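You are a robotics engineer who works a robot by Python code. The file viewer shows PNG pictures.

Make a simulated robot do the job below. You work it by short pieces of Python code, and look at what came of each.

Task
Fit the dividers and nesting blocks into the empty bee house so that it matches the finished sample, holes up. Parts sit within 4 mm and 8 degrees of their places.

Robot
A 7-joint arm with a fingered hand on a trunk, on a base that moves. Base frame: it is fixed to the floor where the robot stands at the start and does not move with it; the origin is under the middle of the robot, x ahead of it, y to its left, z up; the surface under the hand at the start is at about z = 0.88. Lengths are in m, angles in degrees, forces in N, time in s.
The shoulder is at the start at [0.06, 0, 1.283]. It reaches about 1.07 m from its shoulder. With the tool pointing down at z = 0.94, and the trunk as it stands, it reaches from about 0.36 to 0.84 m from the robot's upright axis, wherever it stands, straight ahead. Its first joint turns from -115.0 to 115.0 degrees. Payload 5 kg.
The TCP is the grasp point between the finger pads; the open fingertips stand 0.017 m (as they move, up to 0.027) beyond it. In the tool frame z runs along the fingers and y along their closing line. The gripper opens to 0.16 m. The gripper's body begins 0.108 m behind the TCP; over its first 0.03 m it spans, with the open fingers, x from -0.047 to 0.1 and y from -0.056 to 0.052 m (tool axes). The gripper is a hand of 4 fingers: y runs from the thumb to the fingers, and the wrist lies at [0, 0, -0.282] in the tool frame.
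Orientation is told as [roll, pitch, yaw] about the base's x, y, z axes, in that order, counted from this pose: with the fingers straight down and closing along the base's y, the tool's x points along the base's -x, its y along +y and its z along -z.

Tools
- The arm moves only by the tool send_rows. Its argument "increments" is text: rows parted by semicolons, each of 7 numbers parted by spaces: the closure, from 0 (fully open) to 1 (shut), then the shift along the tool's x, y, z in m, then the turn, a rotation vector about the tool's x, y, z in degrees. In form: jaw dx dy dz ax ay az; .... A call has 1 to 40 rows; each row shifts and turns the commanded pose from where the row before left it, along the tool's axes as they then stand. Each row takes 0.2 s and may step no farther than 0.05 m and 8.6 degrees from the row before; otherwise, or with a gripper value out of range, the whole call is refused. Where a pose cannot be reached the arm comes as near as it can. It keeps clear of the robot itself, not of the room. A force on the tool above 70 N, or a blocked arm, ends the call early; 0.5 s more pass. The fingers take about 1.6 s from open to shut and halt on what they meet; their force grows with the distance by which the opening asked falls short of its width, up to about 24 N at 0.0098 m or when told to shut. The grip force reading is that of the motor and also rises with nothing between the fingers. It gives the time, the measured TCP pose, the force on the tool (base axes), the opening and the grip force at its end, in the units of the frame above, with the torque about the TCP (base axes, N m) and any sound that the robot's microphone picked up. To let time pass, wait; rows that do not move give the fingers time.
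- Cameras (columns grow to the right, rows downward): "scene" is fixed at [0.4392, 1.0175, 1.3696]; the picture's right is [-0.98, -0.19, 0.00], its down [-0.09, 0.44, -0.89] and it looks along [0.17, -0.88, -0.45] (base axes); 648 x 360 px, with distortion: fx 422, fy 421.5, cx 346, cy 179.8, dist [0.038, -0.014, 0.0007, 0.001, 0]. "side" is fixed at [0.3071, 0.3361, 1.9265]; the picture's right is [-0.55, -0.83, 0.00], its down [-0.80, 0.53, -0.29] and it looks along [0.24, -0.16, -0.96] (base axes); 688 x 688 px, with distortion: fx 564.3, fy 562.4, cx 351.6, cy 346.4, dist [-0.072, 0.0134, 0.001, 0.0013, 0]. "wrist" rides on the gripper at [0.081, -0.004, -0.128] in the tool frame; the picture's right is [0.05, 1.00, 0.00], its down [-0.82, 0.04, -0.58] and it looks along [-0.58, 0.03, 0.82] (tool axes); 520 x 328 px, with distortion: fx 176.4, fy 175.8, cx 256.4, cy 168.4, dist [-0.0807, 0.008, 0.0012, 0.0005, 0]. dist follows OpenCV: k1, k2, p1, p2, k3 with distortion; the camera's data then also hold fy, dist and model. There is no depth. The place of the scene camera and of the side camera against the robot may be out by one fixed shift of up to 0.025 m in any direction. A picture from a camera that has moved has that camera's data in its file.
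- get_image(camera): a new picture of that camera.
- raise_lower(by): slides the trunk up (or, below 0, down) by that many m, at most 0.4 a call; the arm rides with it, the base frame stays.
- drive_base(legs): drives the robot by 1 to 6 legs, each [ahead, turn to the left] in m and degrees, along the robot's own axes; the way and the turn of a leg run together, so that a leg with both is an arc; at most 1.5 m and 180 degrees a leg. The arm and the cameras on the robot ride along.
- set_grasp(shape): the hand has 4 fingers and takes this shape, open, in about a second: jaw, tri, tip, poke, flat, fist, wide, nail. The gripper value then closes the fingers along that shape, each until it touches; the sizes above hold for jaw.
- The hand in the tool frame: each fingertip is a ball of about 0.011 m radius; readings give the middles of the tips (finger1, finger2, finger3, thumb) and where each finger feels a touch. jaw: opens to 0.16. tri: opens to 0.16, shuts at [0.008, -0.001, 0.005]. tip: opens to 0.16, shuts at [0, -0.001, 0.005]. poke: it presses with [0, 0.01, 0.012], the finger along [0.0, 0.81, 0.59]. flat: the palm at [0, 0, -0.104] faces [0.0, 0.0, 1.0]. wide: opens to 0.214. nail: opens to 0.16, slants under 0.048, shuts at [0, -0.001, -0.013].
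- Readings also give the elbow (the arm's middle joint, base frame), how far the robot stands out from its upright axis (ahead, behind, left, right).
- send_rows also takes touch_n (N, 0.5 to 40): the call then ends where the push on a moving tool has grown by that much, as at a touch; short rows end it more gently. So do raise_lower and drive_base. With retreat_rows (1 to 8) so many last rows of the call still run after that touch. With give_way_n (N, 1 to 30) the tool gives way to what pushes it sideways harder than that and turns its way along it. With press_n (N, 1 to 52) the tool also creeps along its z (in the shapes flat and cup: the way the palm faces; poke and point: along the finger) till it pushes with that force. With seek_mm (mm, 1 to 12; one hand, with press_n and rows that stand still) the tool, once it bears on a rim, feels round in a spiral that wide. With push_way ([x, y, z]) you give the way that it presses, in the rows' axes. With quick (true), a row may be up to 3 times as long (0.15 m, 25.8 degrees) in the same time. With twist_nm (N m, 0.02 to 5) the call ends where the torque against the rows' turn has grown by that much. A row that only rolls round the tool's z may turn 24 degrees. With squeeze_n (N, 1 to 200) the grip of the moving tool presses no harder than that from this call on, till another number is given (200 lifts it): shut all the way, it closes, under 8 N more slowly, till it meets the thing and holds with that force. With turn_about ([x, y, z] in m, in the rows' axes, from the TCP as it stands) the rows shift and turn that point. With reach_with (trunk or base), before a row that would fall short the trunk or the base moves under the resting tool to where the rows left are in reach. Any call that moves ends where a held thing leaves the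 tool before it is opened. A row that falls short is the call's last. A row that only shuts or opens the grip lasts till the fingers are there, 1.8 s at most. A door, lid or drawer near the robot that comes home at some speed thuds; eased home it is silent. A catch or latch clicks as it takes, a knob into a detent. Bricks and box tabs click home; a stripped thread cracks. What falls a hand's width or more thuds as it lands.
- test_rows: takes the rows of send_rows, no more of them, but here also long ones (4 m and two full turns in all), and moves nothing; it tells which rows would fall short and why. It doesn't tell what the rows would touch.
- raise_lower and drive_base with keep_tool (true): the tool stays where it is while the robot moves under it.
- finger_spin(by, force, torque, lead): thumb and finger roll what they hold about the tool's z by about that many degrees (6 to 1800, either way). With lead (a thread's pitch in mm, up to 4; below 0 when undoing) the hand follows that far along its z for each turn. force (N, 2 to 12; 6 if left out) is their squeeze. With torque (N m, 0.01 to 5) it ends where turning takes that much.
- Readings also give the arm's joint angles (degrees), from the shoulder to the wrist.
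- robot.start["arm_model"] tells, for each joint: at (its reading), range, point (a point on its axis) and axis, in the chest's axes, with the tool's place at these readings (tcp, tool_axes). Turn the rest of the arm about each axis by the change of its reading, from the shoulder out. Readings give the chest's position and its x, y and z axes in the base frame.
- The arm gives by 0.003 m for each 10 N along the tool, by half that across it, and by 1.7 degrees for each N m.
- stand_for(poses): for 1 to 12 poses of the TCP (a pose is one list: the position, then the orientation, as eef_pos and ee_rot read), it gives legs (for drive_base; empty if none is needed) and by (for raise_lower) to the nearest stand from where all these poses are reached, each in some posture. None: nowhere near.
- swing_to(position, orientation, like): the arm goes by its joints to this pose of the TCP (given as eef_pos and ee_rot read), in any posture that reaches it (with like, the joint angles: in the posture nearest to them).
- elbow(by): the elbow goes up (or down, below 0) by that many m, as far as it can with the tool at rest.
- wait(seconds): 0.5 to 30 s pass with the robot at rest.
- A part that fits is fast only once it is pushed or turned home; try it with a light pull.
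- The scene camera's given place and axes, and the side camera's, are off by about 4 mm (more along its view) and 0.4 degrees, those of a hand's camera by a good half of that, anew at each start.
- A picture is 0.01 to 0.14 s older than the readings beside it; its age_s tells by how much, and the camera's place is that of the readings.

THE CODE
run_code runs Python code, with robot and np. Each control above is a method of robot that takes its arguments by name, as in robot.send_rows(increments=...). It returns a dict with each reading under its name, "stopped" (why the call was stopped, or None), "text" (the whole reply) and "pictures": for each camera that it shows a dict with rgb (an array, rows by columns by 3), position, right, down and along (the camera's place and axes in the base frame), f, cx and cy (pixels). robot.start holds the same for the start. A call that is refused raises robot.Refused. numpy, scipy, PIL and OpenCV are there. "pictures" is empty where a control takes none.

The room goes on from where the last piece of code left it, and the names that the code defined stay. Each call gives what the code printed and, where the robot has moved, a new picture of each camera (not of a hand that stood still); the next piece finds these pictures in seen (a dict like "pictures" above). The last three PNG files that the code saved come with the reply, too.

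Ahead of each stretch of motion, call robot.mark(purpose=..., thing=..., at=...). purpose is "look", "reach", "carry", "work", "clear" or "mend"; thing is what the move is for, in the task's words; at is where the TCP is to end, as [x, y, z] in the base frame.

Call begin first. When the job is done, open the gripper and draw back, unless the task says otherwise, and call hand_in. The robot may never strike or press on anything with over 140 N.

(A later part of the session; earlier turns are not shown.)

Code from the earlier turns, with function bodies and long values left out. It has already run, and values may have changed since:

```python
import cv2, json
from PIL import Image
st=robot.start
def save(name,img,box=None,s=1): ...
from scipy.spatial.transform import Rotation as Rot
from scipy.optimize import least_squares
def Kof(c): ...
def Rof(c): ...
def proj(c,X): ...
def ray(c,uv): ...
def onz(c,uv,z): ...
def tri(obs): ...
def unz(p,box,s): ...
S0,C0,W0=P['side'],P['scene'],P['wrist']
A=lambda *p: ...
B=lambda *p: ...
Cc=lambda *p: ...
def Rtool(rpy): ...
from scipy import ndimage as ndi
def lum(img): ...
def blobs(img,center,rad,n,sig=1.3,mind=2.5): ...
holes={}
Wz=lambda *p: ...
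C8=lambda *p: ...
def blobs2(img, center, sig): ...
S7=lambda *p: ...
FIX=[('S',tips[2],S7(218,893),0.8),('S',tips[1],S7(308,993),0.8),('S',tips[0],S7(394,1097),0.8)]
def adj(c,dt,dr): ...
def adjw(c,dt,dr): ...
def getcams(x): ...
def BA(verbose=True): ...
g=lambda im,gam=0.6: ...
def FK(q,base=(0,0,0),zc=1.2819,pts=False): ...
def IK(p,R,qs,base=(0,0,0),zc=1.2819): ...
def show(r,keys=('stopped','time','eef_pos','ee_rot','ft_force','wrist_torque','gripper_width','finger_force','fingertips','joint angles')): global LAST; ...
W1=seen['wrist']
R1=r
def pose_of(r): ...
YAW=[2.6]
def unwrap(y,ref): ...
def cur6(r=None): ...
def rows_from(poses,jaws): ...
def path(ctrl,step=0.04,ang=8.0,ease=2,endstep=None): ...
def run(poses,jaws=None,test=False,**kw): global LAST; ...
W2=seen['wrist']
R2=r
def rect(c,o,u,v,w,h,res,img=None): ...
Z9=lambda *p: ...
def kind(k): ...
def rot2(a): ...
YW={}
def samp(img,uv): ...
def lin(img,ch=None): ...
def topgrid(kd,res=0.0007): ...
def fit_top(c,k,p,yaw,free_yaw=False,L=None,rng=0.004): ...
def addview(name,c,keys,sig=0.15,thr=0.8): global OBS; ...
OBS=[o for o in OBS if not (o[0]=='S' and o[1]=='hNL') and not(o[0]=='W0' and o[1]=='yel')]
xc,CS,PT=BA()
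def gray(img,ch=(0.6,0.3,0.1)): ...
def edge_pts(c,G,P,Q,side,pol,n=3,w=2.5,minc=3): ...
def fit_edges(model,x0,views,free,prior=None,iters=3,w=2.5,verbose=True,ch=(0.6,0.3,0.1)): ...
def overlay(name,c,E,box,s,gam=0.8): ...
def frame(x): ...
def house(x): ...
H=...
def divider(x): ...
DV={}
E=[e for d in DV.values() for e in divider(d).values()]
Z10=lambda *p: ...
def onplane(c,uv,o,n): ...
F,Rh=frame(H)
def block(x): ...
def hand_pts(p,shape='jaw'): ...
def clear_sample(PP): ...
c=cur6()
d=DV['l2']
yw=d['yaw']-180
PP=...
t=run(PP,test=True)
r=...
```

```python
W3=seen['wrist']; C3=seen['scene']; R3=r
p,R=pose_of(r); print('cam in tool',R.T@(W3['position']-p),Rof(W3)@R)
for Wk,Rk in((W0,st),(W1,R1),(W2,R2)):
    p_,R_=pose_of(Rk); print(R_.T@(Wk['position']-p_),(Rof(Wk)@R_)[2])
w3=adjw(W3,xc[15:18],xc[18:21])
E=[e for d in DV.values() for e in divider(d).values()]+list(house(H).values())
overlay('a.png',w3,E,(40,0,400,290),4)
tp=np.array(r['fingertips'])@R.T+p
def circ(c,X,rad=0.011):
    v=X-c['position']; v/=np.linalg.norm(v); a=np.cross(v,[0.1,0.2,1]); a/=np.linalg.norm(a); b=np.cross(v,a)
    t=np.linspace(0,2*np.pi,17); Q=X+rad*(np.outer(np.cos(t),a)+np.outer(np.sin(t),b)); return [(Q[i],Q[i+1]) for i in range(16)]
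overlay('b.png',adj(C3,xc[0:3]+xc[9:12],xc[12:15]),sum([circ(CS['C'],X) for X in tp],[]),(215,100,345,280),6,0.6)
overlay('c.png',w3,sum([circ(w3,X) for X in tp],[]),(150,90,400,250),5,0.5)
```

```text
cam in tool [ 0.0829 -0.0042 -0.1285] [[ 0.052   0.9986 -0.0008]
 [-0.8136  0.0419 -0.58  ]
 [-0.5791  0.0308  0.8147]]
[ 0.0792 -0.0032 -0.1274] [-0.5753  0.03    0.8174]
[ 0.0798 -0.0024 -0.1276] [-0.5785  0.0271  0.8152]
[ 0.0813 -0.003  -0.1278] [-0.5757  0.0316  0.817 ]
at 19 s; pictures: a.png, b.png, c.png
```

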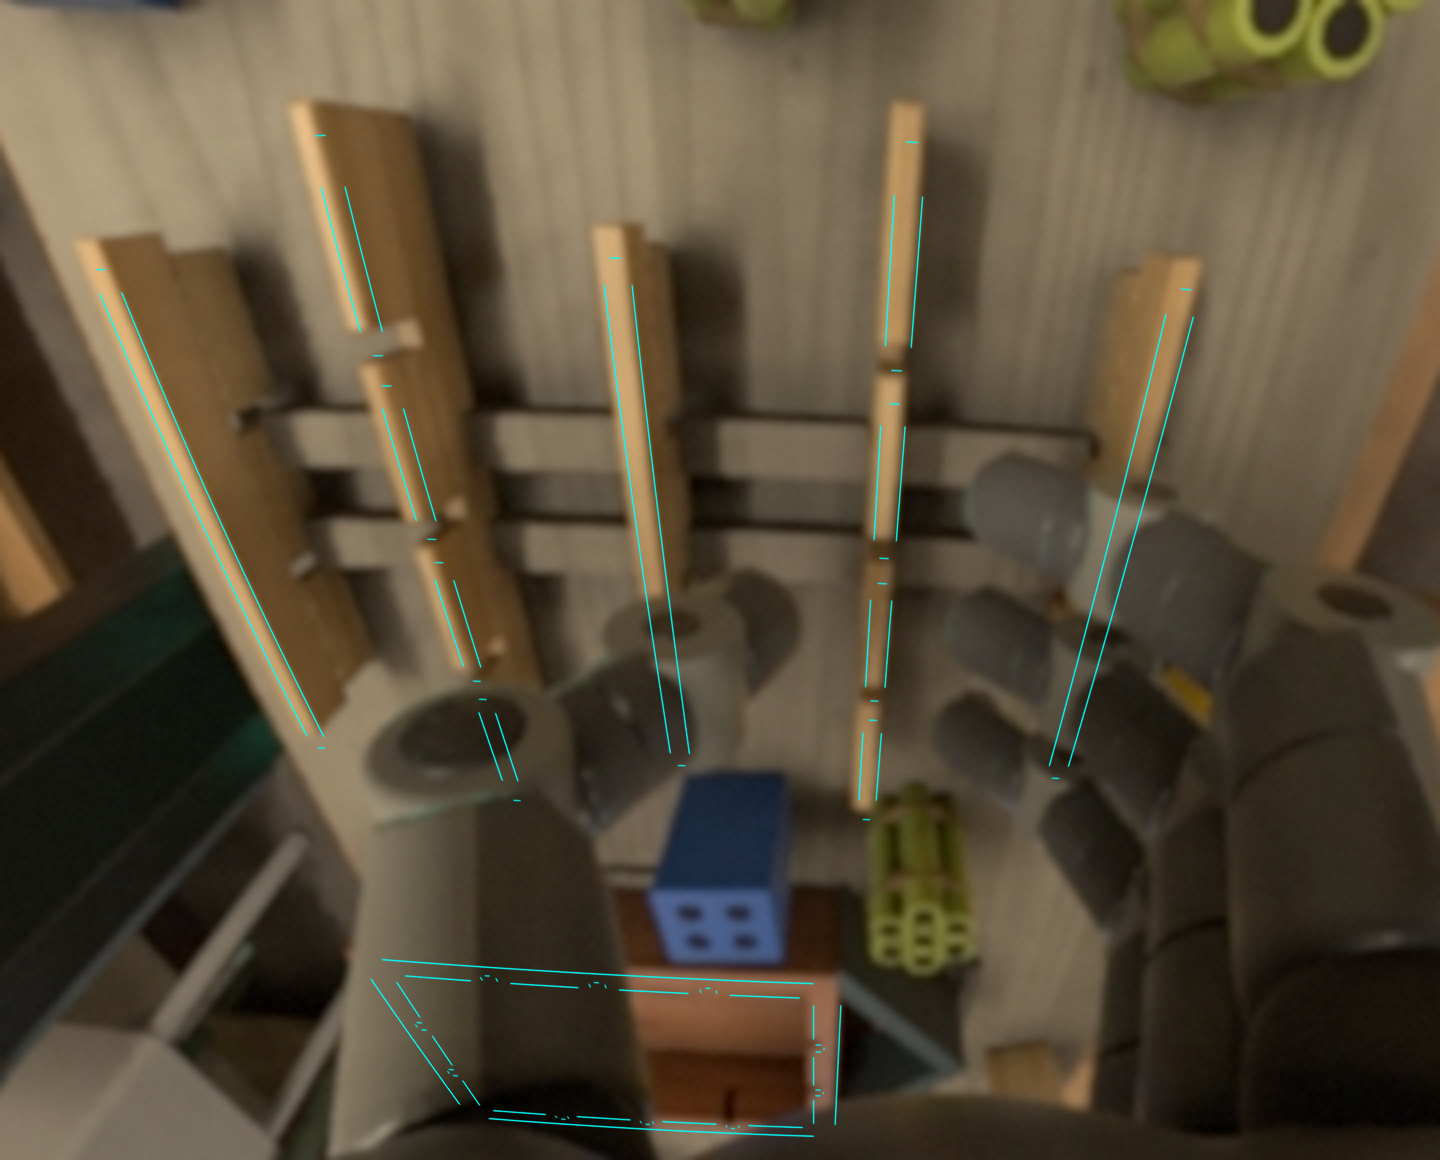

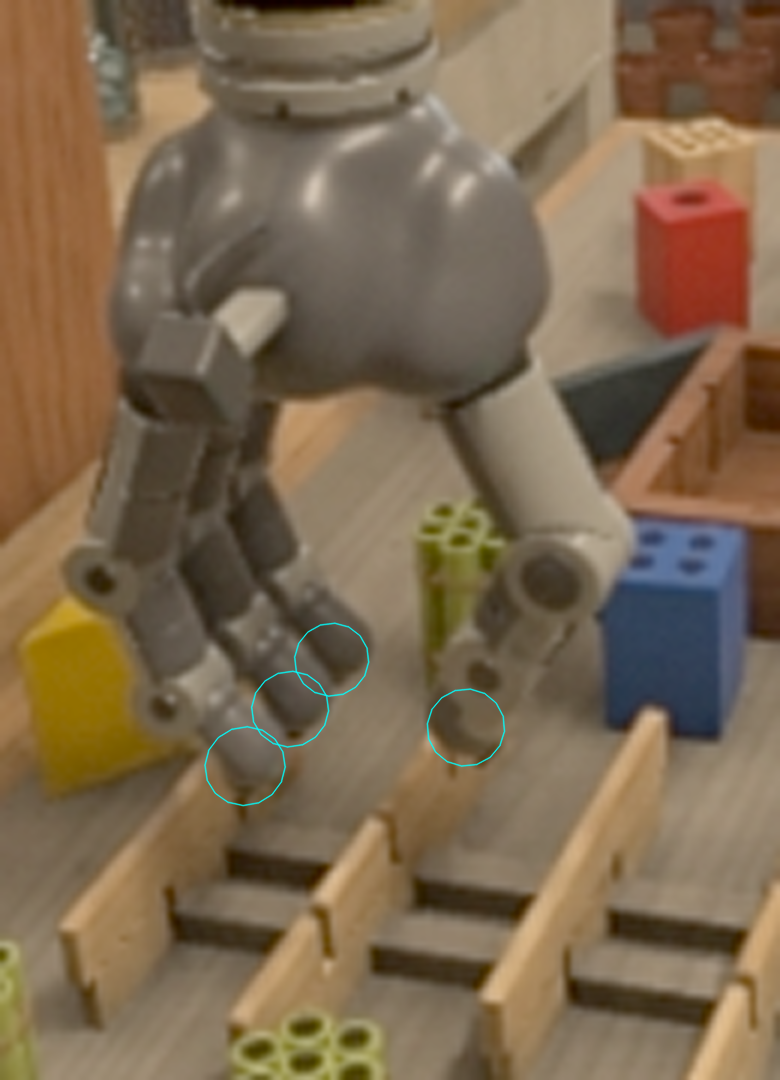

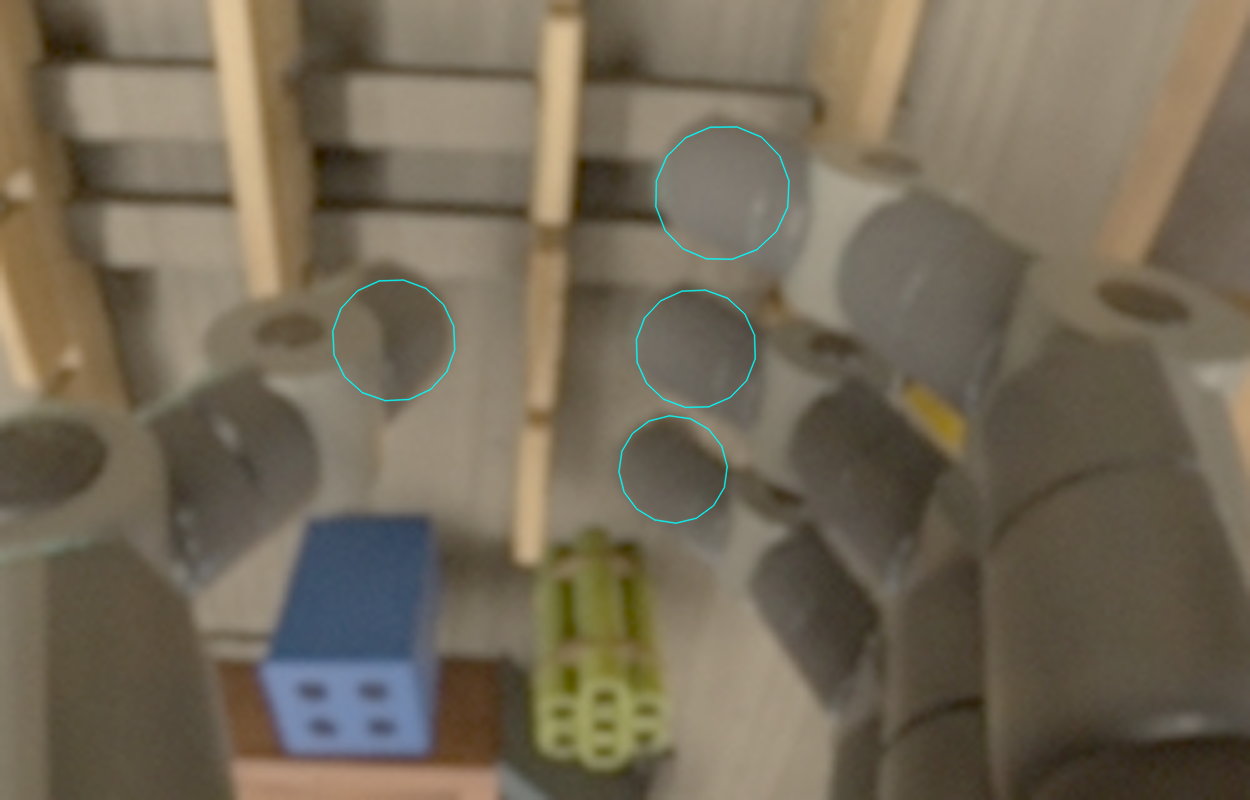

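```python
print(r['text']); print(list(r['pictures']))
q=robot.get_image(camera='wrist'); print(q['text']); print([k for k in q])
for nm,Wk in (('seen',W3),('new',q['pictures']['wrist']))+((('r',r['pictures']['wrist']),) if 'wrist' in r['pictures'] else ()):
    print(nm,{k:v for k,v in Wk.items() if k in('position','right','down','along','age_s')})
for Rk,Wk in ((st,W0),(R1,W1),(R2,W2),(R3,W3)):
    ch=Rk['chest position']; hd=np.degrees(np.arctan2(Rk['chest axes'][0][1],Rk['chest axes'][0][0]))
    T=FK(np.array(Rk['joint angles']),(ch[0],ch[1],hd),ch[2]); print('FK',T[:3,3],'read',Rk['eef_pos'],'cam in FK tool',T[:3,:3].T@(Wk['position']-T[:3,3]))
    if 'wrist' in Rk['pictures']:
        p_,R_=pose_of(Rk); print('   own pic',R_.T@(Rk['pictures']['wrist']['position']-p_),(Rof(Rk['pictures']['wrist'])@R_)[2])
```

```text
time: 19.3
eef_pos: [0.6812, 0.4371, 0.9733]
ee_rot: [-0.2, 0.1, -93.7]
ft_force: [-0.3, 0.0, -0.2]
wrist_torque: [0.01, 0.0, 0.02]
gripper_width: 0.0325
finger_force: 0.0
shape: jaw
fingertips: [[0.0301, 0.0257, 0.0061], [-0.0004, 0.026, 0.0059], [-0.03, 0.0261, 0.0064], [0.0003, -0.029, 0.0033]]
joint angles: [-40.0, 51.5, -22.2, 85.7, 8.9, 55.6, 0.8]
elbow: [0.3789, 0.3558, 1.4942]
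joints allow a turn about the tool's z of: [220.0, -210.0]
trunk travel left (down, up): [-0.892, 0.098]
robot x, y, heading: [0.0679, 0.1431, 2.7]
stands out: [0.706, 0.302, 0.372, 0.345]
chest position: [0.0692, 0.1459, 1.2813]
chest axes: [[0.9989, 0.0459, -0.0003], [-0.0459, 0.9989, -0.0002], [0.0003, 0.0002, 1.0]]
[]
taken
['stopped', 'text', 'taken', 'pictures']
seen {'position': array([0.6828, 0.5198, 1.102 ]), 'right': array([ 0.9999, -0.0125, -0.0026]), 'down': array([-0.0088, -0.8157,  0.5784]), 'along': array([-0.0094, -0.5783, -0.8158]), 'age_s': 0.033}
new {'position': array([0.6828, 0.5198, 1.102 ]), 'right': array([ 0.9999, -0.0125, -0.0026]), 'down': array([-0.0088, -0.8157,  0.5784]), 'along': array([-0.0094, -0.5783, -0.8158]), 'age_s': 0.033}
FK [ 0.4614 -0.2478  1.1461] read [0.4606, -0.248, 1.1474] cam in FK tool [ 0.08   -0.0033 -0.1287]
   own pic [ 0.0792 -0.0032 -0.1274] [-0.5753  0.03    0.8174]
FK [ 0.5407 -0.0819  1.1454] read [0.5398, -0.0826, 1.147] cam in FK tool [ 0.0807 -0.0033 -0.1293]
FK [1.052  0.2087 1.1653] read [1.0506, 0.2107, 1.1661] cam in FK tool [ 0.0807 -0.0049 -0.1292]
FK [0.6823 0.4382 0.9729] read [0.6812, 0.4371, 0.9733] cam in FK tool [ 0.0815 -0.0051 -0.1291]
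at 19 s; pictures: none, as the robot has not moved
```

```python
from scipy.sparse import lil_matrix
MOUNT_T=np.array([0.0808,-0.0038,-0.1283])
# world parameters
WP={'zr':H['z'],'zd':0.934,'zb':PT['blueA'][2],'H.x':H['x'],'H.y':H['y'],'H.yaw':H['yaw']}
for k,d in DV.items(): WP.update({k+'.x':d['x'],k+'.y':d['y'],k+'.yaw':d['yaw']})
for k in holes: WP.update({k+'.x':PT[k][0],k+'.y':PT[k][1]})
for i,n in enumerate(['sh','St','Sr','Ct','Cr','Mt','Mr']):
    for j in range(3): WP[f'{n}{j}']=xc[3*i+j]
v3=lambda x,n: np.array([x[n+'0'],x[n+'1'],x[n+'2']])
VIEW={'S':S0,'C':C0}
def vcam(x,k):
    c=VIEW[k]
    if k in('S','C'): return adj(c,v3(x,'sh')+v3(x,k+'t'),v3(x,k+'r'))
    return adj(adjw(c,v3(x,'Mt'),v3(x,'Mr')),v3(x,k+'_t'),v3(x,k+'_r'))
def newview(k,c):
    VIEW[k]=c
    for n in('_t','_r'):
        for j in range(3): WP[f'{k}{n}{j}']=0.
HD=dict(a=.093,b=.069,t=.012,p=.048,w=.007,s=.005)
def hpar(x): return dict(HD,x=x['H.x'],y=x['H.y'],z=x['zr'],yaw=x['H.yaw'])
def dpar(x,k): return dict(x=x[k+'.x'],y=x[k+'.y'],z=x['zd'],yaw=x[k+'.yaw'],l=.097 if k[0]=='l' else .073,t=.006,w=.007)
def objedges(x,o): return house(hpar(x)) if o=='H' else divider(dpar(x,o))
def objframe(x,o):
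    if o=='H': return np.array([x['H.x'],x['H.y'],x['zr']]),x['H.yaw']
    if o in DV: return np.array([x[o+'.x'],x[o+'.y'],x['zd']]),x[o+'.yaw']
    return np.array([x[o+'.x'],x[o+'.y'],x['zb']]),0.
def toworld(x,o,L):
    p,yw=objframe(x,o); R=np.eye(3); R[:2,:2]=rot2(yw); return L@R.T+p
def tolocal(x,o,X):
    p,yw=objframe(x,o); R=np.eye(3); R[:2,:2]=rot2(yw); return (X-p)@R
MEAS={}   # (view,obj) -> local points, uv, normals, sigma
def meas_edges(k,o,f=lambda n:True,w=2.0,sig=0.2,ch=(.8,.2,0),mask=None):
    c=vcam(WP,k); G=gray(c['rgb'],ch); L=[];U=[];N=[]
    for nm,(P,Q,sd,pol,n) in objedges(WP,o).items():
        if not f(nm): continue
        if mask is not None:
            uv=np.round(proj(c,[P,(P+Q)/2,Q])).astype(int)
            if uv.min()<0 or uv[:,0].max()>=mask.shape[1] or uv[:,1].max()>=mask.shape[0] or mask[uv[:,1],uv[:,0]].any(): continue
        for t,uv,nr,gq in edge_pts(c,G,P,Q,sd,pol,n,w): L.append(P+(Q-P)*t);U.append(uv);N.append(nr)
    if L: MEAS[(k,o)]=(tolocal(WP,o,np.array(L)),np.array(U),np.array(N),sig)
def meas_pt(k,o,uv,sig,L=(0,0,0)): MEAS[(k,o) if not any(L) else (k,o,tuple(L))]=(np.array([L,L],float),np.array([uv,uv]),np.eye(2),sig)
def meas_top(k,o,sig=0.2,thr=0.8):
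    c=vcam(WP,k); p=objframe(WP,o)[0]; q,_,s=fit_top(c,o,p,YW[o])
    if s>thr: meas_pt(k,o,proj(c,q)[0],sig)
    return np.round((q-p)[:2]*1000,1),round(s,2)
TIPS=[]  # (tool point, uv, sigma) in the wrist camera
p_,R_=pose_of(R3); CAMT=dict(W3); CAMT['position']=MOUNT_T
Mn=np.mean([Rof(Wk)@pose_of(Rk)[1] for Wk,Rk in((W0,st),(W1,R1),(W2,R2),(W3,R3))],0); CAMT['right'],CAMT['down'],CAMT['along']=Mn
def camtool(x=None): x=x or WP; return adjw(CAMT,v3(x,'Mt'),v3(x,'Mr'))
def solve(verbose=True,free=None):
    keys=free or list(WP)
    def res(v):
        x=dict(WP); x.update(zip(keys,v)); cs={k:vcam(x,k) for k in VIEW}; r=[]
        for key,(L,U,N,s) in MEAS.items(): r.append(((proj(cs[key[0]],toworld(x,key[1],L))-U)*N).sum(1)/s)
        for c,p,uv,s in FIX: r.append((proj(cs[c],p)[0]-uv)/s)
        ct=camtool(x)
        for p,uv,s in TIPS: r.append((proj(ct,p)[0]-uv)/s)
        r+=[v3(x,'sh')/.015,v3(x,'St')/.004,v3(x,'Sr')/.006,v3(x,'Ct')/.004,v3(x,'Cr')/.006,v3(x,'Mt')/.003,v3(x,'Mr')/.004,[(x['zr']-x['zd']-.008)/.001,(x['zr']-.942)/.003]]
        for k in VIEW:
            if k[0]=='W': r+=[v3(x,k+'_t')/.0006,v3(x,k+'_r')/.0015]
        return np.concatenate(r)
    s=least_squares(res,[WP[k] for k in keys],x_scale='jac',loss='soft_l1',f_scale=1.5,max_nfev=40)
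    WP.update(zip(keys,s.x)); sd=dict(zip(keys,np.sqrt(np.diag(np.linalg.pinv(s.jac.T@s.jac)))))
    if verbose:
        print('cost',round(s.cost,1),len(s.fun))
        print({k:(round(float(WP[k]),4),round(float(sd.get(k,0)),4)) for k in ['zr','zd','zb','H.x','H.y','H.yaw']})
        for n in ['sh','St','Ct','Mt']+[k+'_t' for k in VIEW if k[0]=='W']: print(n,(v3(WP,n)*1000).round(1),end=' ')
        for n in ['Sr','Cr','Mr']+[k+'_r' for k in VIEW if k[0]=='W']: print(n,np.degrees(v3(WP,n)).round(2),end=' ')
        print(); i=0; o={}
        for key,(L,U,N,sg) in MEAS.items():
            o.setdefault(key[0],[]).extend(s.fun[i:i+len(L)]*sg); i+=len(L)
        print('rms px',{k:round(float(np.sqrt(np.mean(np.square(v)))),2) for k,v in o.items()})
newview('W0',W0); newview('W1',W1); newview('W3',W3)
for c_,n,uv,s in OBS:
    if n in holes: meas_pt(c_,n,uv,max(s,0.1))
meas_edges('S','H',lambda n:n!='outL',ch=(1,0,0)); meas_edges('C','H',lambda n:n[:2] in('in','ou') and n[2]!='F' and n[:3]!='inL',sig=0.3,ch=(1,0,0))
for k in DV: meas_edges('S',k); meas_edges('C',k,lambda n:n[:3]=='top')
Z4=lambda *p: unz(p,(40,0),4)
for o,uv,u in [('l2',Z4(908,103),.097),('s2',Z4(610,227),.073),('s3',Z4(1186,259),.073),('l1',Z4(299,102),.097),('s1',Z4(88,241),.073),('l2',Z4(862,810),-.097)]: meas_pt('W3',o,uv,0.7,(u,0,0))
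meas_pt('W3','blueB',Z4(717,927),0.5); meas_pt('W3','gr3',Z4(923,938),0.5)
solve()
```

```text
cost 42.5 310
{'zr': (0.9435, 0.0018), 'zd': (0.9353, 0.0019), 'zb': (0.9579, 0.0018), 'H.x': (0.5551, 0.0007), 'H.y': (0.1766, 0.0009), 'H.yaw': (-3.4675, 0.1382)}
sh [ 0.3  9.8 -1.6] St [-3.   0.4  2.4] Ct [ 3.   0.3 -2.6] Mt [-2.8  1.9 -4.6] W0_t [-0.  -0.1  0.2] W1_t [-0.7  0.1  0.2] W3_t [-0.2 -0.8 -0.2] Sr [-0.   -0.02 -0.18] Cr [ 0.3  -0.11  0.06] Mr [-0.03  0.12 -0.02] W0_r [-0.01 -0.02 -0.03] W1_r [0.04 0.04 0.02] W3_r [-0.02  0.01  0.02] 
rms px {'C': 0.13, 'W0': 0.23, 'S': 0.11, 'W1': 0.07, 'W3': 0.28}
at 19 s; pictures: none, as the robot has not moved
```

```python
for key in [k for k in MEAS if len(k)==3]: del MEAS[key]
def polymask(polys,box=(0,0),s=1):
    m=np.zeros((328,520),np.uint8)
    for pl in polys: cv2.fillPoly(m,[np.round(np.array([unz(p,box,s) for p in pl])).astype(np.int32)],1)
    return cv2.dilate(m,np.ones((7,7),np.uint8))>0
m3=polymask([[(330,1160),(360,740),(480,685),(605,650),(610,605),(740,570),(800,610),(790,680),(600,830),(650,1160)],[(960,480),(1020,450),(1170,485),(1440,560),(1900,700),(1900,1310),(1090,1310),(1110,930),(935,730),(945,610)],[(0,1310),(300,1150),(800,1095),(1300,1150),(1900,1310)]],(40,0),4)
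for it in range(2):
    for k in DV: meas_edges('W3',k,mask=m3,w=2.0 if it==0 else 1.5,sig=0.25)
    print(meas_top('W3','blueB'),meas_top('W3','gr3'))
    meas_edges('W1','H',lambda n:n in('inR0','inR1','inR2','inR3','outR','inN0','inN1','inN2','outN','inL0','inL1'),sig=0.3,ch=(1,-.5,0))
    solve(it==1)
w3=vcam(WP,'W3')
E=[e for o in list(DV)+['H'] for e in objedges(WP,o).values()]
overlay('a.png',w3,E,(40,0,400,290),4)
ct=camtool(); ct['rgb']=W3['rgb']; print('cam in tool',ct['position'])
overlay('c.png',ct,sum([circ(ct,X) for X in np.array(R3['fingertips'])],[]),(150,90,400,250),5,0.5)
print({k:dpar(WP,k) for k in ['l2']})
def toolpose(c):
    ct=camtool(); R=Rof(c).T@Rof(ct); p=c['position']-R@ct['position']
    return np.r_[p,Rot.from_matrix(R@np.diag([-1,1,-1.])).as_euler('xyz',degrees=True)]
print(toolpose(w3))
```

```text
(array([-0.3, -0.9]), np.float64(0.95)) (array([ 0. , -0.9]), np.float64(0.83))
(array([-0.1,  0.1]), np.float64(0.95)) (array([-0.1, -0. ]), np.float64(0.83))
cost 87.0 360
{'zr': (0.9437, 0.0019), 'zd': (0.9356, 0.0018), 'zb': (0.9581, 0.0018), 'H.x': (0.5549, 0.0007), 'H.y': (0.1768, 0.0009), 'H.yaw': (-3.4741, 0.1368)}
sh [ 0.4  9.9 -1.1] St [-2.9 -0.   2.6] Ct [ 3.   0.7 -2.7] Mt [-3.2  2.  -4.5] W0_t [-0.  -0.1  0.2] W1_t [-0.8  0.1  0.3] W3_t [-0.2 -0.7 -0.4] Sr [ 0.03 -0.   -0.18] Cr [ 0.31 -0.11  0.05] Mr [0.03 0.21 0.02] W0_r [-0.02 -0.04 -0.03] W1_r [0.04 0.03 0.04] W3_r [ 0.02 -0.   -0.  ] 
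rms px {'C': 0.13, 'W0': 0.28, 'S': 0.11, 'W1': 0.19, 'W3': 0.37}
cam in tool [ 0.0817 -0.0071 -0.1331]
{'l2': {'x': np.float64(0.6817836319116823), 'y': np.float64(0.43963592871951046), 'z': np.float64(0.9355591842778418), 'yaw': np.float64(86.49974085215004), 'l': 0.097, 't': 0.006, 'w': 0.007}}
[  0.6809   0.4382   0.9734  -0.1303  -0.0228 -93.7012]
at 19 s; pictures: a.png, c.png
```

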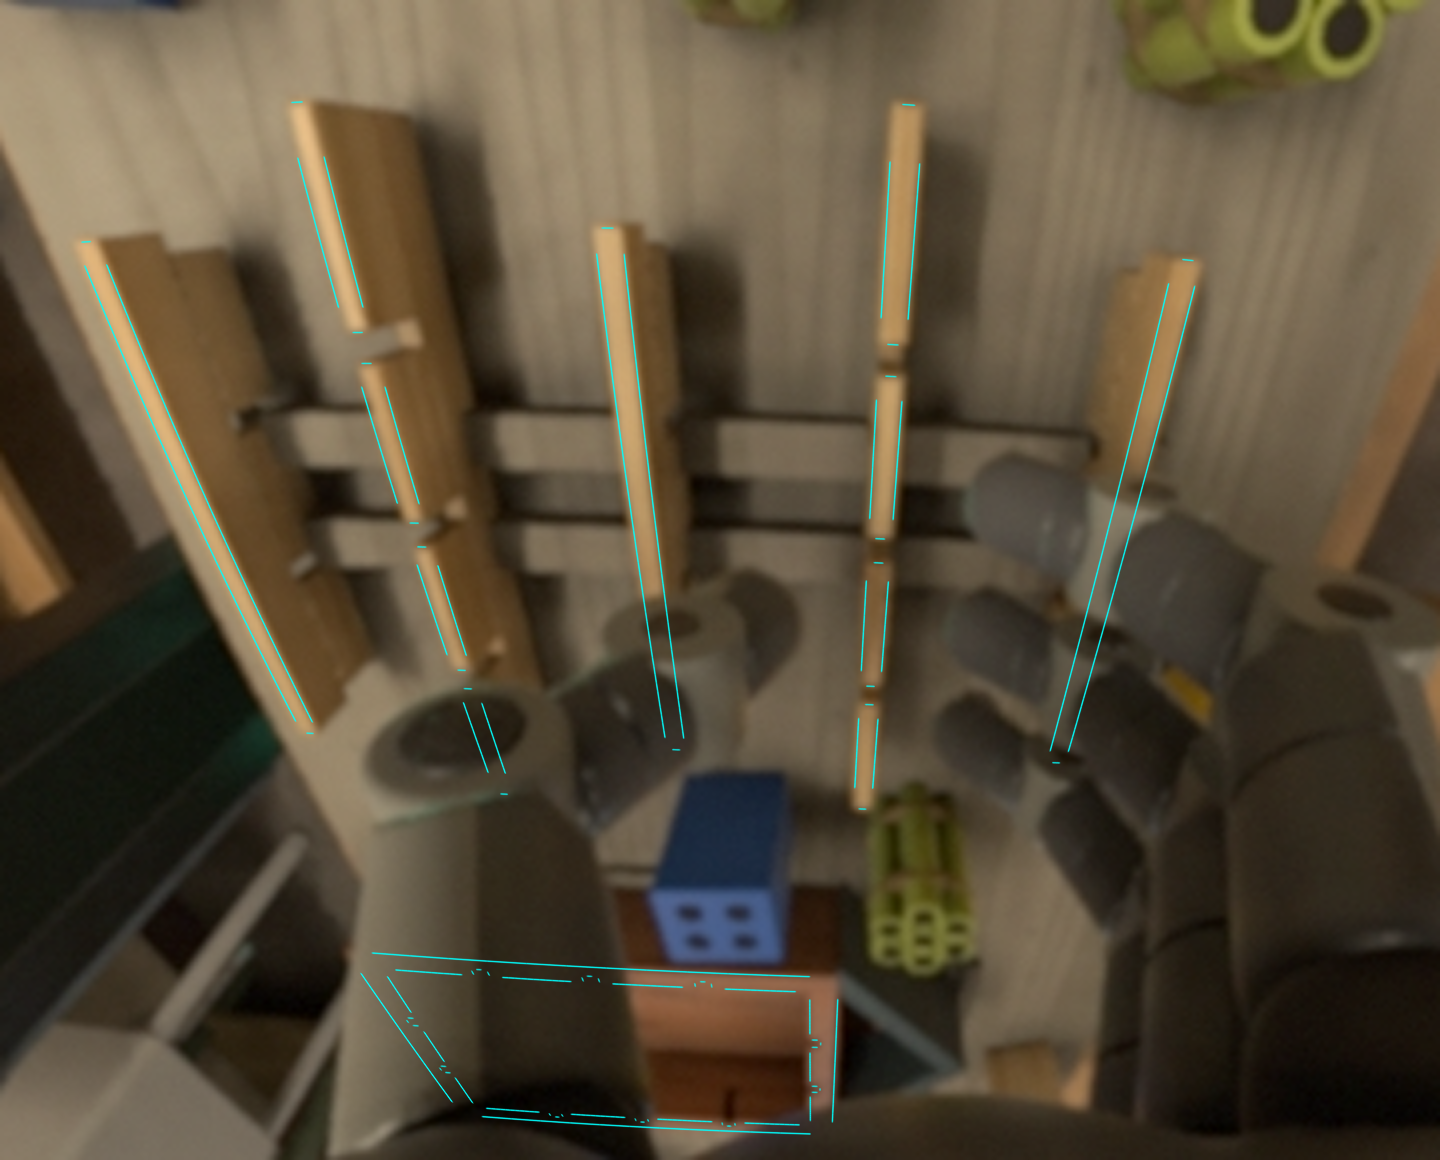

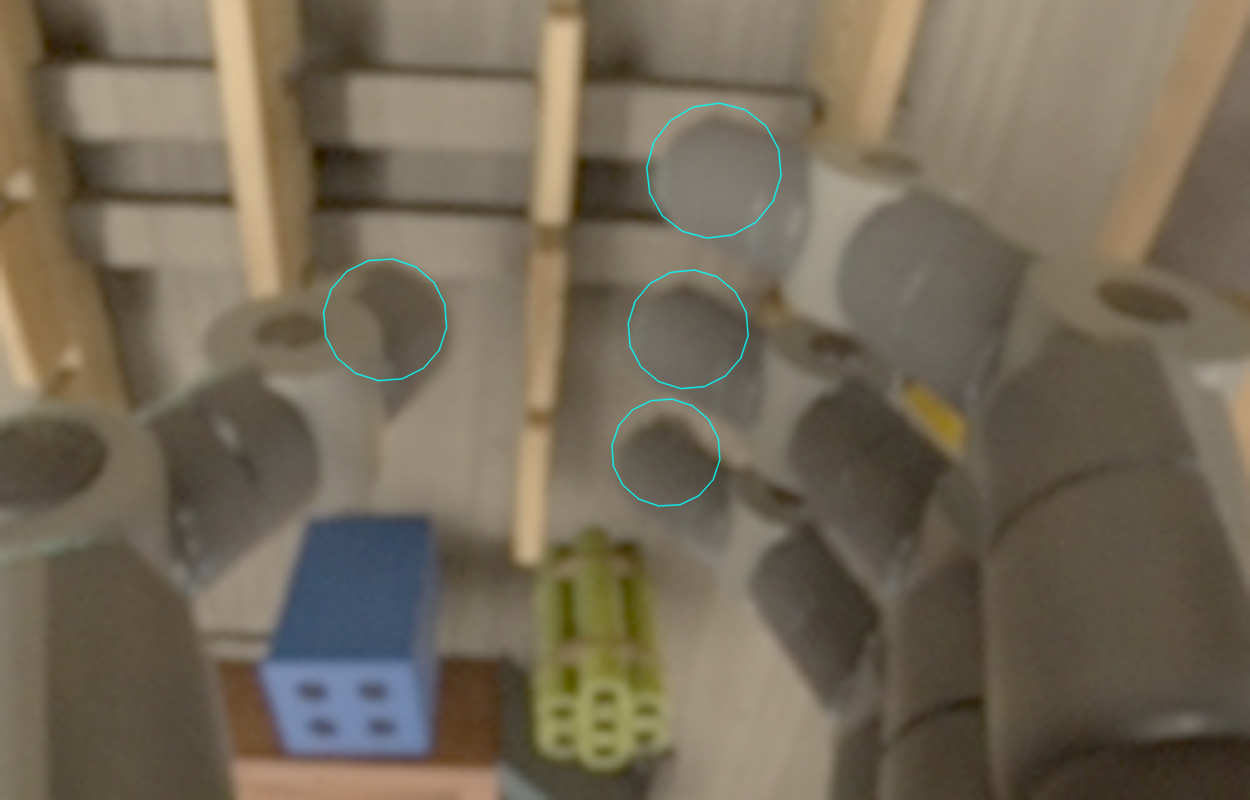

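```python
Z5=lambda *p: unz(p,(150,90),5)
ft=np.array(R3['fingertips'])
TIPS[:]=[(ft[0],Z5(723,183),0.8),(ft[1],Z5(695,343),0.8),(ft[2],Z5(672,466),0.8),(ft[3],Z5(390,328),1.0)]
solve(); ct=camtool(); print(ct['position'])
for nm,uv,xx in [('f1 dip',Z5(888,161),.042),('f1 pip',Z5(1143,300),.043),('f2 dip',Z5(830,345),.012),('f3 dip',Z5(775,497),-.018),('th dip',Z5(290,328),.013),('th pip',Z4(463,735),.015)]:
    print(nm,onplane(ct,uv,[xx,0,0],np.array([1.,0,0]))[0])
print(dpar(WP,'l2')); print(toolpose(vcam(WP,'W3')))
```

```text
cost 90.0 368
{'zr': (0.9411, 0.0011), 'zd': (0.9329, 0.0011), 'zb': (0.9554, 0.0011), 'H.x': (0.5542, 0.0006), 'H.y': (0.1758, 0.0007), 'H.yaw': (-3.3791, 0.0974)}
sh [-0.6  8.7 -3.5] St [-2.1 -0.3  2.7] Ct [ 2.1  0.9 -3. ] Mt [-4.5 -0.2 -2.6] W0_t [ 0.2 -0.1  0.2] W1_t [-0.7  0.1  0.5] W3_t [-0.1 -2.  -0.2] Sr [ 0.04  0.05 -0.09] Cr [ 0.3  -0.1   0.13] Mr [ 0.01  0.27 -0.06] W0_r [-0.02 -0.07 -0.03] W1_r [0.05 0.02 0.05] W3_r [ 0. -0.  0.] 
rms px {'C': 0.13, 'W0': 0.28, 'S': 0.12, 'W1': 0.19, 'W3': 0.38}
[ 0.0822 -0.0084 -0.1303]
f1 dip [ 0.042   0.0436 -0.0132]
f1 pip [ 0.043   0.0574 -0.053 ]
f2 dip [ 0.012   0.0424 -0.014 ]
f3 dip [-0.018   0.0395 -0.0164]
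th dip [ 0.013  -0.0406 -0.018 ]
th pip [ 0.015  -0.0627 -0.0545]
{'x': np.float64(0.6806791040103173), 'y': np.float64(0.43893995236241745), 'z': np.float64(0.9328899624041127), 'yaw': np.float64(86.59059378103676), 'l': 0.097, 't': 0.006, 'w': 0.007}
[  0.6809   0.4369   0.9735  -0.1315  -0.0359 -93.6989]
at 19 s; pictures: none, as the robot has not moved
```

```python
def hF(u,v,w=0): return toworld(WP,'H',np.array([u,v,w],float))
def est6(r=None):
    return cur6(r)
d=dpar(WP,'l2'); yw=d['yaw']-180
c=toolpose(vcam(WP,'W3')); c[5]=unwrap(c[5],YAW[0])
tg=np.r_[np.array([d['x'],d['y'],d['z']-0.0035])+Rtool([0,0,yw])@[0,0.001,0],0,0,yw]
PP=path([np.r_[c,0.8],np.r_[tg[:2],0.955,tg[3:],0.85],np.r_[tg,0.86]],step=0.015,ease=1)
PP=np.r_[PP,[np.r_[tg,1.0]],[np.r_[tg,1.0]]]
robot.mark(purpose='reach',thing='long divider',at=list(tg[:3]))
r=run(PP,squeeze_n=16); show(r); print(tg); print(r['text'])
```

```text
stopped=None | time=22.3 | eef_pos=[0.6828, 0.4377, 0.9305] | ee_rot=[0.3, 0.0, -93.3] | ft_force=[0.6, -0.2, -0.5] | wrist_torque=[-0.01, -0.01, 0.01] | gripper_width=0.0014 | finger_force=15.8 | fingertips=[[0.03, 0.0115, 0.0063], [-0.0001, 0.0114, 0.0054], [-0.0301, 0.0117, 0.0055], [0.0003, -0.0124, 0.0038]] | joint angles=[-38.9, 55.6, -20.5, 85.0, 11.2, 51.0, 1.3]
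[  0.6817   0.4389   0.9294   0.       0.     -93.4094]
time: 22.3
eef_pos: [0.6828, 0.4377, 0.9305]
ee_rot: [0.3, 0.0, -93.3]
ft_force: [0.6, -0.2, -0.5]
mean force: [0.05, -0.14, 0.24]
wrist_torque: [-0.01, -0.01, 0.01]
gripper_width: 0.0014
finger_force: 15.8
shape: jaw
fingertips: [[0.03, 0.0115, 0.0063], [-0.0001, 0.0114, 0.0054], [-0.0301, 0.0117, 0.0055], [0.0003, -0.0124, 0.0038]]
touch: [[0.0298, 0.0038, 0.0059], [-0.0018, 0.0033, 0.0054], [-0.0312, 0.0031, 0.0064], [-0.0023, -0.0023, 0.0042]]
joint angles: [-38.9, 55.6, -20.5, 85.0, 11.2, 51.0, 1.3]
elbow: [0.3932, 0.3686, 1.4727]
joints allow a turn about the tool's z of: [210.0, -210.0]
trunk travel left (down, up): [-0.892, 0.098]
robot x, y, heading: [0.0679, 0.1431, 2.7]
stands out: [0.695, 0.302, 0.372, 0.345]
chest position: [0.0691, 0.1459, 1.2813]
chest axes: [[0.9989, 0.0459, -0.0002], [-0.0459, 0.9989, -0.0002], [0.0002, 0.0002, 1.0]]
at 22 s; pictures: scene, wrist, side
```

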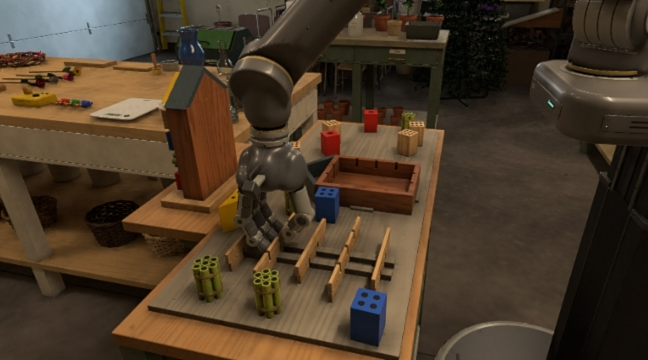

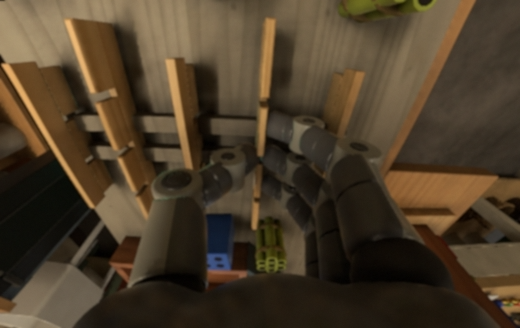

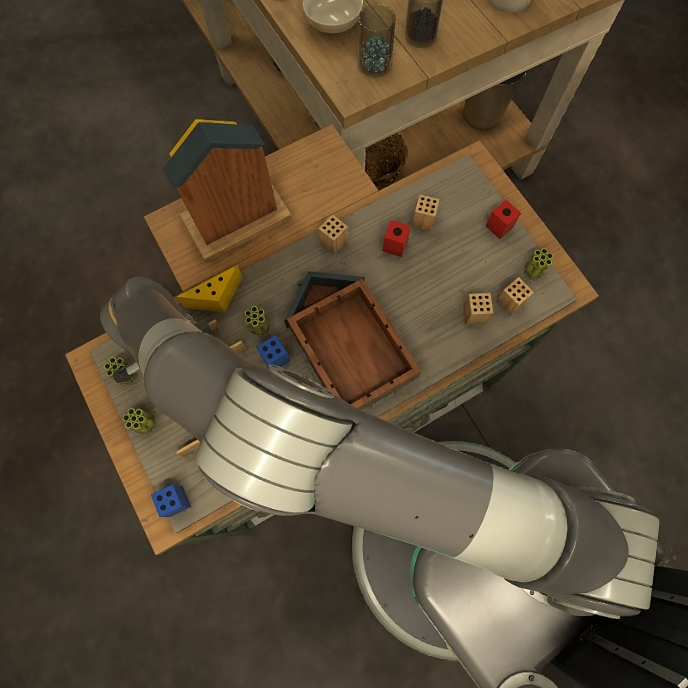

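```python
W4=seen['wrist']; R4=r; C4=seen['scene']
newview('W4',W4)
m4=polymask([[(122,328),(132,240),(150,185),(172,167),(205,165),(212,150),(240,144),(256,158),(245,180),(215,200),(205,212),(205,290)],[(267,115),(278,110),(310,114),(345,138),(375,143),(390,200),(440,260),(470,328),(305,328),(305,232),(267,190)],[(70,328),(110,295),(250,274),(400,285),(470,328)]])
for it in range(2):
    for k in ['s1','l1','s2','s3']: meas_edges('W4',k,mask=m4,w=3.0 if it==0 else 1.5,sig=0.3)
    solve(it==1,free=[k for k in WP if k.startswith('W4')] if it==0 else None)
w4=vcam(WP,'W4'); print(toolpose(w4),cur6(),toolpose(adjw(W4,v3(WP,'Mt'),v3(WP,'Mr'))))
def div3(x):
    E=divider(x)
    F,R0_=frame(x); Rr=R0_@Rot.from_euler('xy',[x.get('roll',0),x.get('pitch',0)],degrees=True).as_matrix()
    o=np.array([x['x'],x['y'],x['z']]); F=lambda u,v,w=0: o+Rr@np.array([u,v,w]); U,V,Wv=Rr.T; l=x['l']; lb=l if l>.08 else .068
    for sg,nm in((1,'P'),(-1,'M')):
        E['botA'+nm]=(F(.035,sg*.003,-.04),F(lb-.003,sg*.003,-.04),-sg*V,0,1); E['botB'+nm]=(F(-.035,sg*.003,-.04),F(-lb+.003,sg*.003,-.04),-sg*V,0,1)
        E['vend'+nm]=(F(l,sg*.003,0),F(l,sg*.003,-.04 if l>.08 else -.02),U,0,1); E['vendb'+nm]=(F(-l,sg*.003,0),F(-l,sg*.003,-.04 if l>.08 else -.02),U,0,1)
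    return E
E=[e for o in ['s1','l1','s2','s3','H'] for e in objedges(WP,o).values()]+list(div3(dpar(WP,'l2')).values())
overlay('a.png',w4,E,(150,0,380,290),4.5)
save('b.png',g(W4['rgb'],.7),(200,0,330,250),5)
```

```text
cost 120.7 404
{'zr': (0.9407, 0.001), 'zd': (0.9325, 0.001), 'zb': (0.955, 0.001), 'H.x': (0.5543, 0.0005), 'H.y': (0.1763, 0.0005), 'H.yaw': (-3.331, 0.0884)}
sh [-1.   9.  -3.6] St [-1.9 -0.6  2.7] Ct [ 1.8  1.2 -3.1] Mt [-4.5  0.  -1.9] W0_t [ 0.3 -0.   0.3] W1_t [-0.8  0.2  0.6] W3_t [-0.3 -0.8 -0. ] W4_t [ 0.2 -0.5 -0.2] Sr [ 0.05  0.05 -0.04] Cr [ 0.3  -0.1   0.18] Mr [ 0.06  0.33 -0.08] W0_r [-0.02 -0.09 -0.03] W1_r [0.05 0.01 0.04] W3_r [-0.    0.02 -0.  ] W4_r [ 0.02 -0.03  0.01] 
rms px {'C': 0.13, 'W0': 0.3, 'S': 0.12, 'W1': 0.19, 'W3': 0.37, 'W4': 0.5}
[  0.6815   0.4383   0.9301   0.2164  -0.0477 -93.3389] [  0.6828   0.4377   0.9305   0.3      0.     -93.3   ] [  0.6813   0.4387   0.9303   0.186   -0.0657 -93.3513]
at 22 s; pictures: a.png, b.png
```

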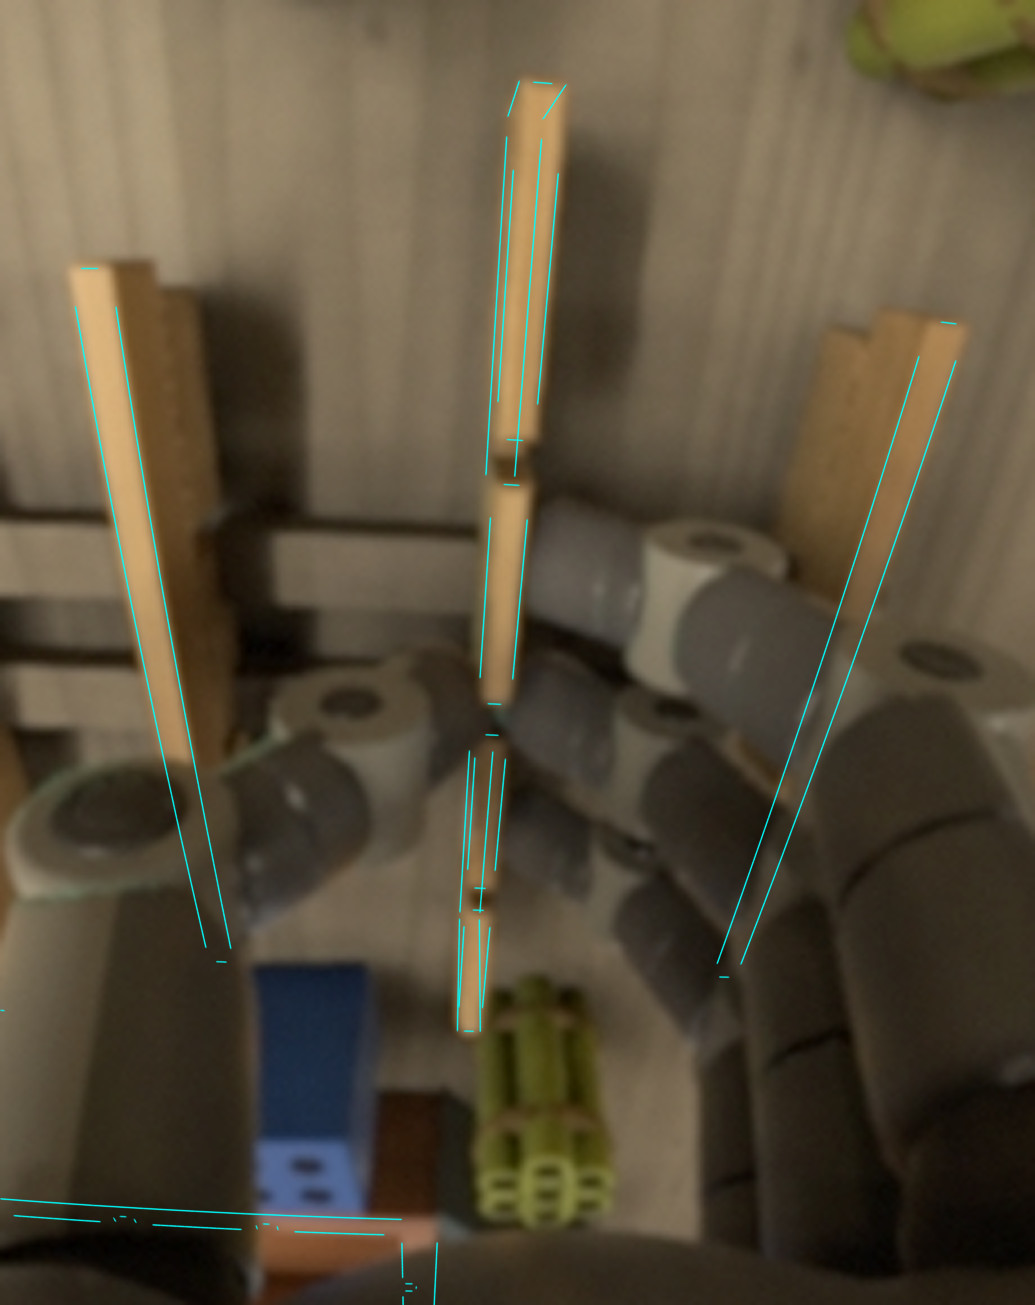

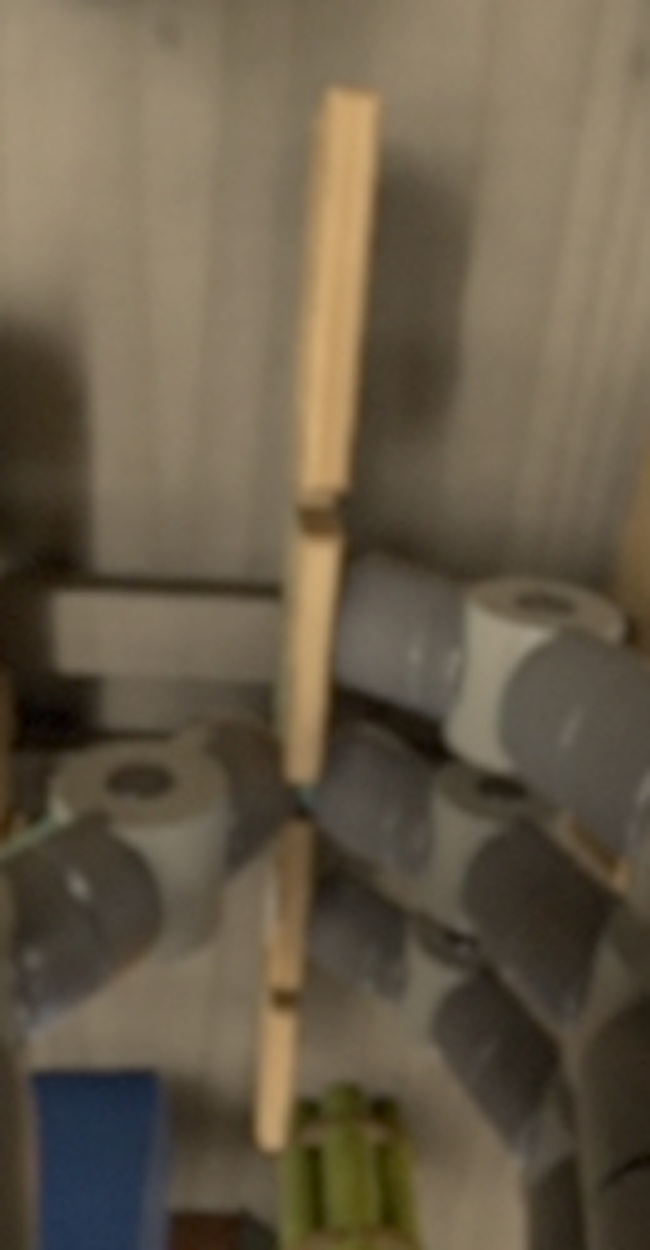

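```python
def snap():
    c=robot.get_image(camera='wrist')['pictures']['wrist']; return c
def here(c=None):
    c=c or snap(); p=toolpose(adjw(c,v3(WP,'Mt'),v3(WP,'Mr'))); p[5]=unwrap(p[5],YAW[0]); return p
LOOSE=set(holes)|set(DV)   # parts still on the board
PLACED={}
def obstacles(skip=()):
    O=[]
    for k in LOOSE:
        if k in skip: continue
        p,yw=objframe(WP,k)
        if k in DV: O.append((k,p,yw,(.097 if k[0]=='l' else .073,.003)))
        elif k=='yel': O.append((k,p+[-.008,0,0],YW[k],(.022,.063)))
        else: O.append((k,p,YW[k],(.0205,.0205)))
    for k,p in PLACED.items():
        if k not in skip: O.append((k,p,WP['H.yaw'],(.021,.021) if k!='yel' else (.025,.063)))
    O.append(('house',hF(0.025,0),WP['H.yaw'],(.13,.082)))
    O.append(('sample',np.array([0.935,0.212,1.18]),-3.4,(.042,.092)))
    return O
def clearance(PP,pts,skip=(),ignore=()):
    """least gap between tool-frame points and the things on the table, along the path"""
    D=np.concatenate([np.linspace(PP[i],PP[i+1],4,endpoint=False) for i in range(len(PP)-1)]+[PP[-1:]]); out={}
    for i,p in enumerate(D):
        X=np.array(pts(p) if callable(pts) else pts)@Rtool(p[3:6]).T+p[:3]
        for k,o,yw,h in obstacles(skip):
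            if k in ignore: continue
            L=(X[:,:2]-o[:2])@rot2(yw); dd=np.c_[np.maximum(np.abs(L)-h,0),np.maximum(X[:,2]-o[2],0)]
            m=np.linalg.norm(dd,axis=1).min()
            if k not in out or m<out[k][0]: out[k]=(m,i/4)
    return [(k,round(float(v[0]*1000),1),v[1]) for k,v in sorted(out.items(),key=lambda kv:kv[1][0])[:4]]
c=here(); hy=WP['H.yaw']
tg=np.r_[hF(0,-0.024,0.007+0.037)+Rtool([0,0,hy])@[0,0.0005,0],0,0,hy]
PP=path([c,np.r_[c[:2],0.985,c[3:]],np.r_[c[:2],1.03,c[3:]]+[-.01,-.02,0,0,0,5],np.r_[tg[:2],1.04,tg[3:]]+[.01,.03,0,0,0,-8],np.r_[tg[:2],1.005,tg[3:]],tg],step=0.03)
dpts=[[x,0,0.038] for x in np.linspace(-.097,.097,15)]
print(len(PP),clearance(PP,dpts,skip=['l2'])); print(PP[:5])
t=run(PP,1,test=True)
if 'short' not in t['text']:
    robot.mark(purpose='carry',thing='long divider',at=list(hF(0,-0.024,-0.003)))
    r=run(PP,1); show(r); LOOSE.discard('l2'); print(tg,here())
```

```text
18 [('house', 6.0, 17.0), ('gr3', 15.3, 3.25), ('gr2', 24.4, 2.25), ('blueB', 32.2, 3.25)]
[[  0.6813   0.4387   0.9303   0.186   -0.0657 -93.3513]
 [  0.6812   0.4387   0.9401   0.186   -0.0657 -93.3303]
 [  0.6808   0.4379   0.9595   0.186   -0.0657 -93.1374]
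 [  0.6791   0.4344   0.9885   0.186   -0.0657 -92.2605]
 [  0.6735   0.423    1.0141   0.1838  -0.0649 -89.2102]]
17 every row is in reach
fingertips at the last pose, as now bent (base frame): [[0.525, 0.166, 0.979], [0.555, 0.164, 0.979], [0.585, 0.163, 0.979], [0.553, 0.14, 0.981]]
stopped=None | time=26.1 | eef_pos=[0.5532, 0.1522, 0.9863] | ee_rot=[0.1, 0.3, -3.7] | ft_force=[0.4, 0.4, -0.6] | wrist_torque=[0.02, -0.03, 0.02] | gripper_width=0.0014 | finger_force=15.8 | fingertips=[[0.03, 0.0115, 0.0063], [-0.0001, 0.0114, 0.0054], [-0.0301, 0.0117, 0.0055], [0.0003, -0.0124, 0.0038]] | joint angles=[-0.1, 28.7, -2.6, 125.5, -4.5, 30.3, -96.5]
[ 0.5529  0.1529  0.9847  0.      0.     -3.331 ] [ 0.5538  0.1525  0.9846  0.1711  0.3193 -3.6994]
at 26 s; pictures: scene, wrist, side
```

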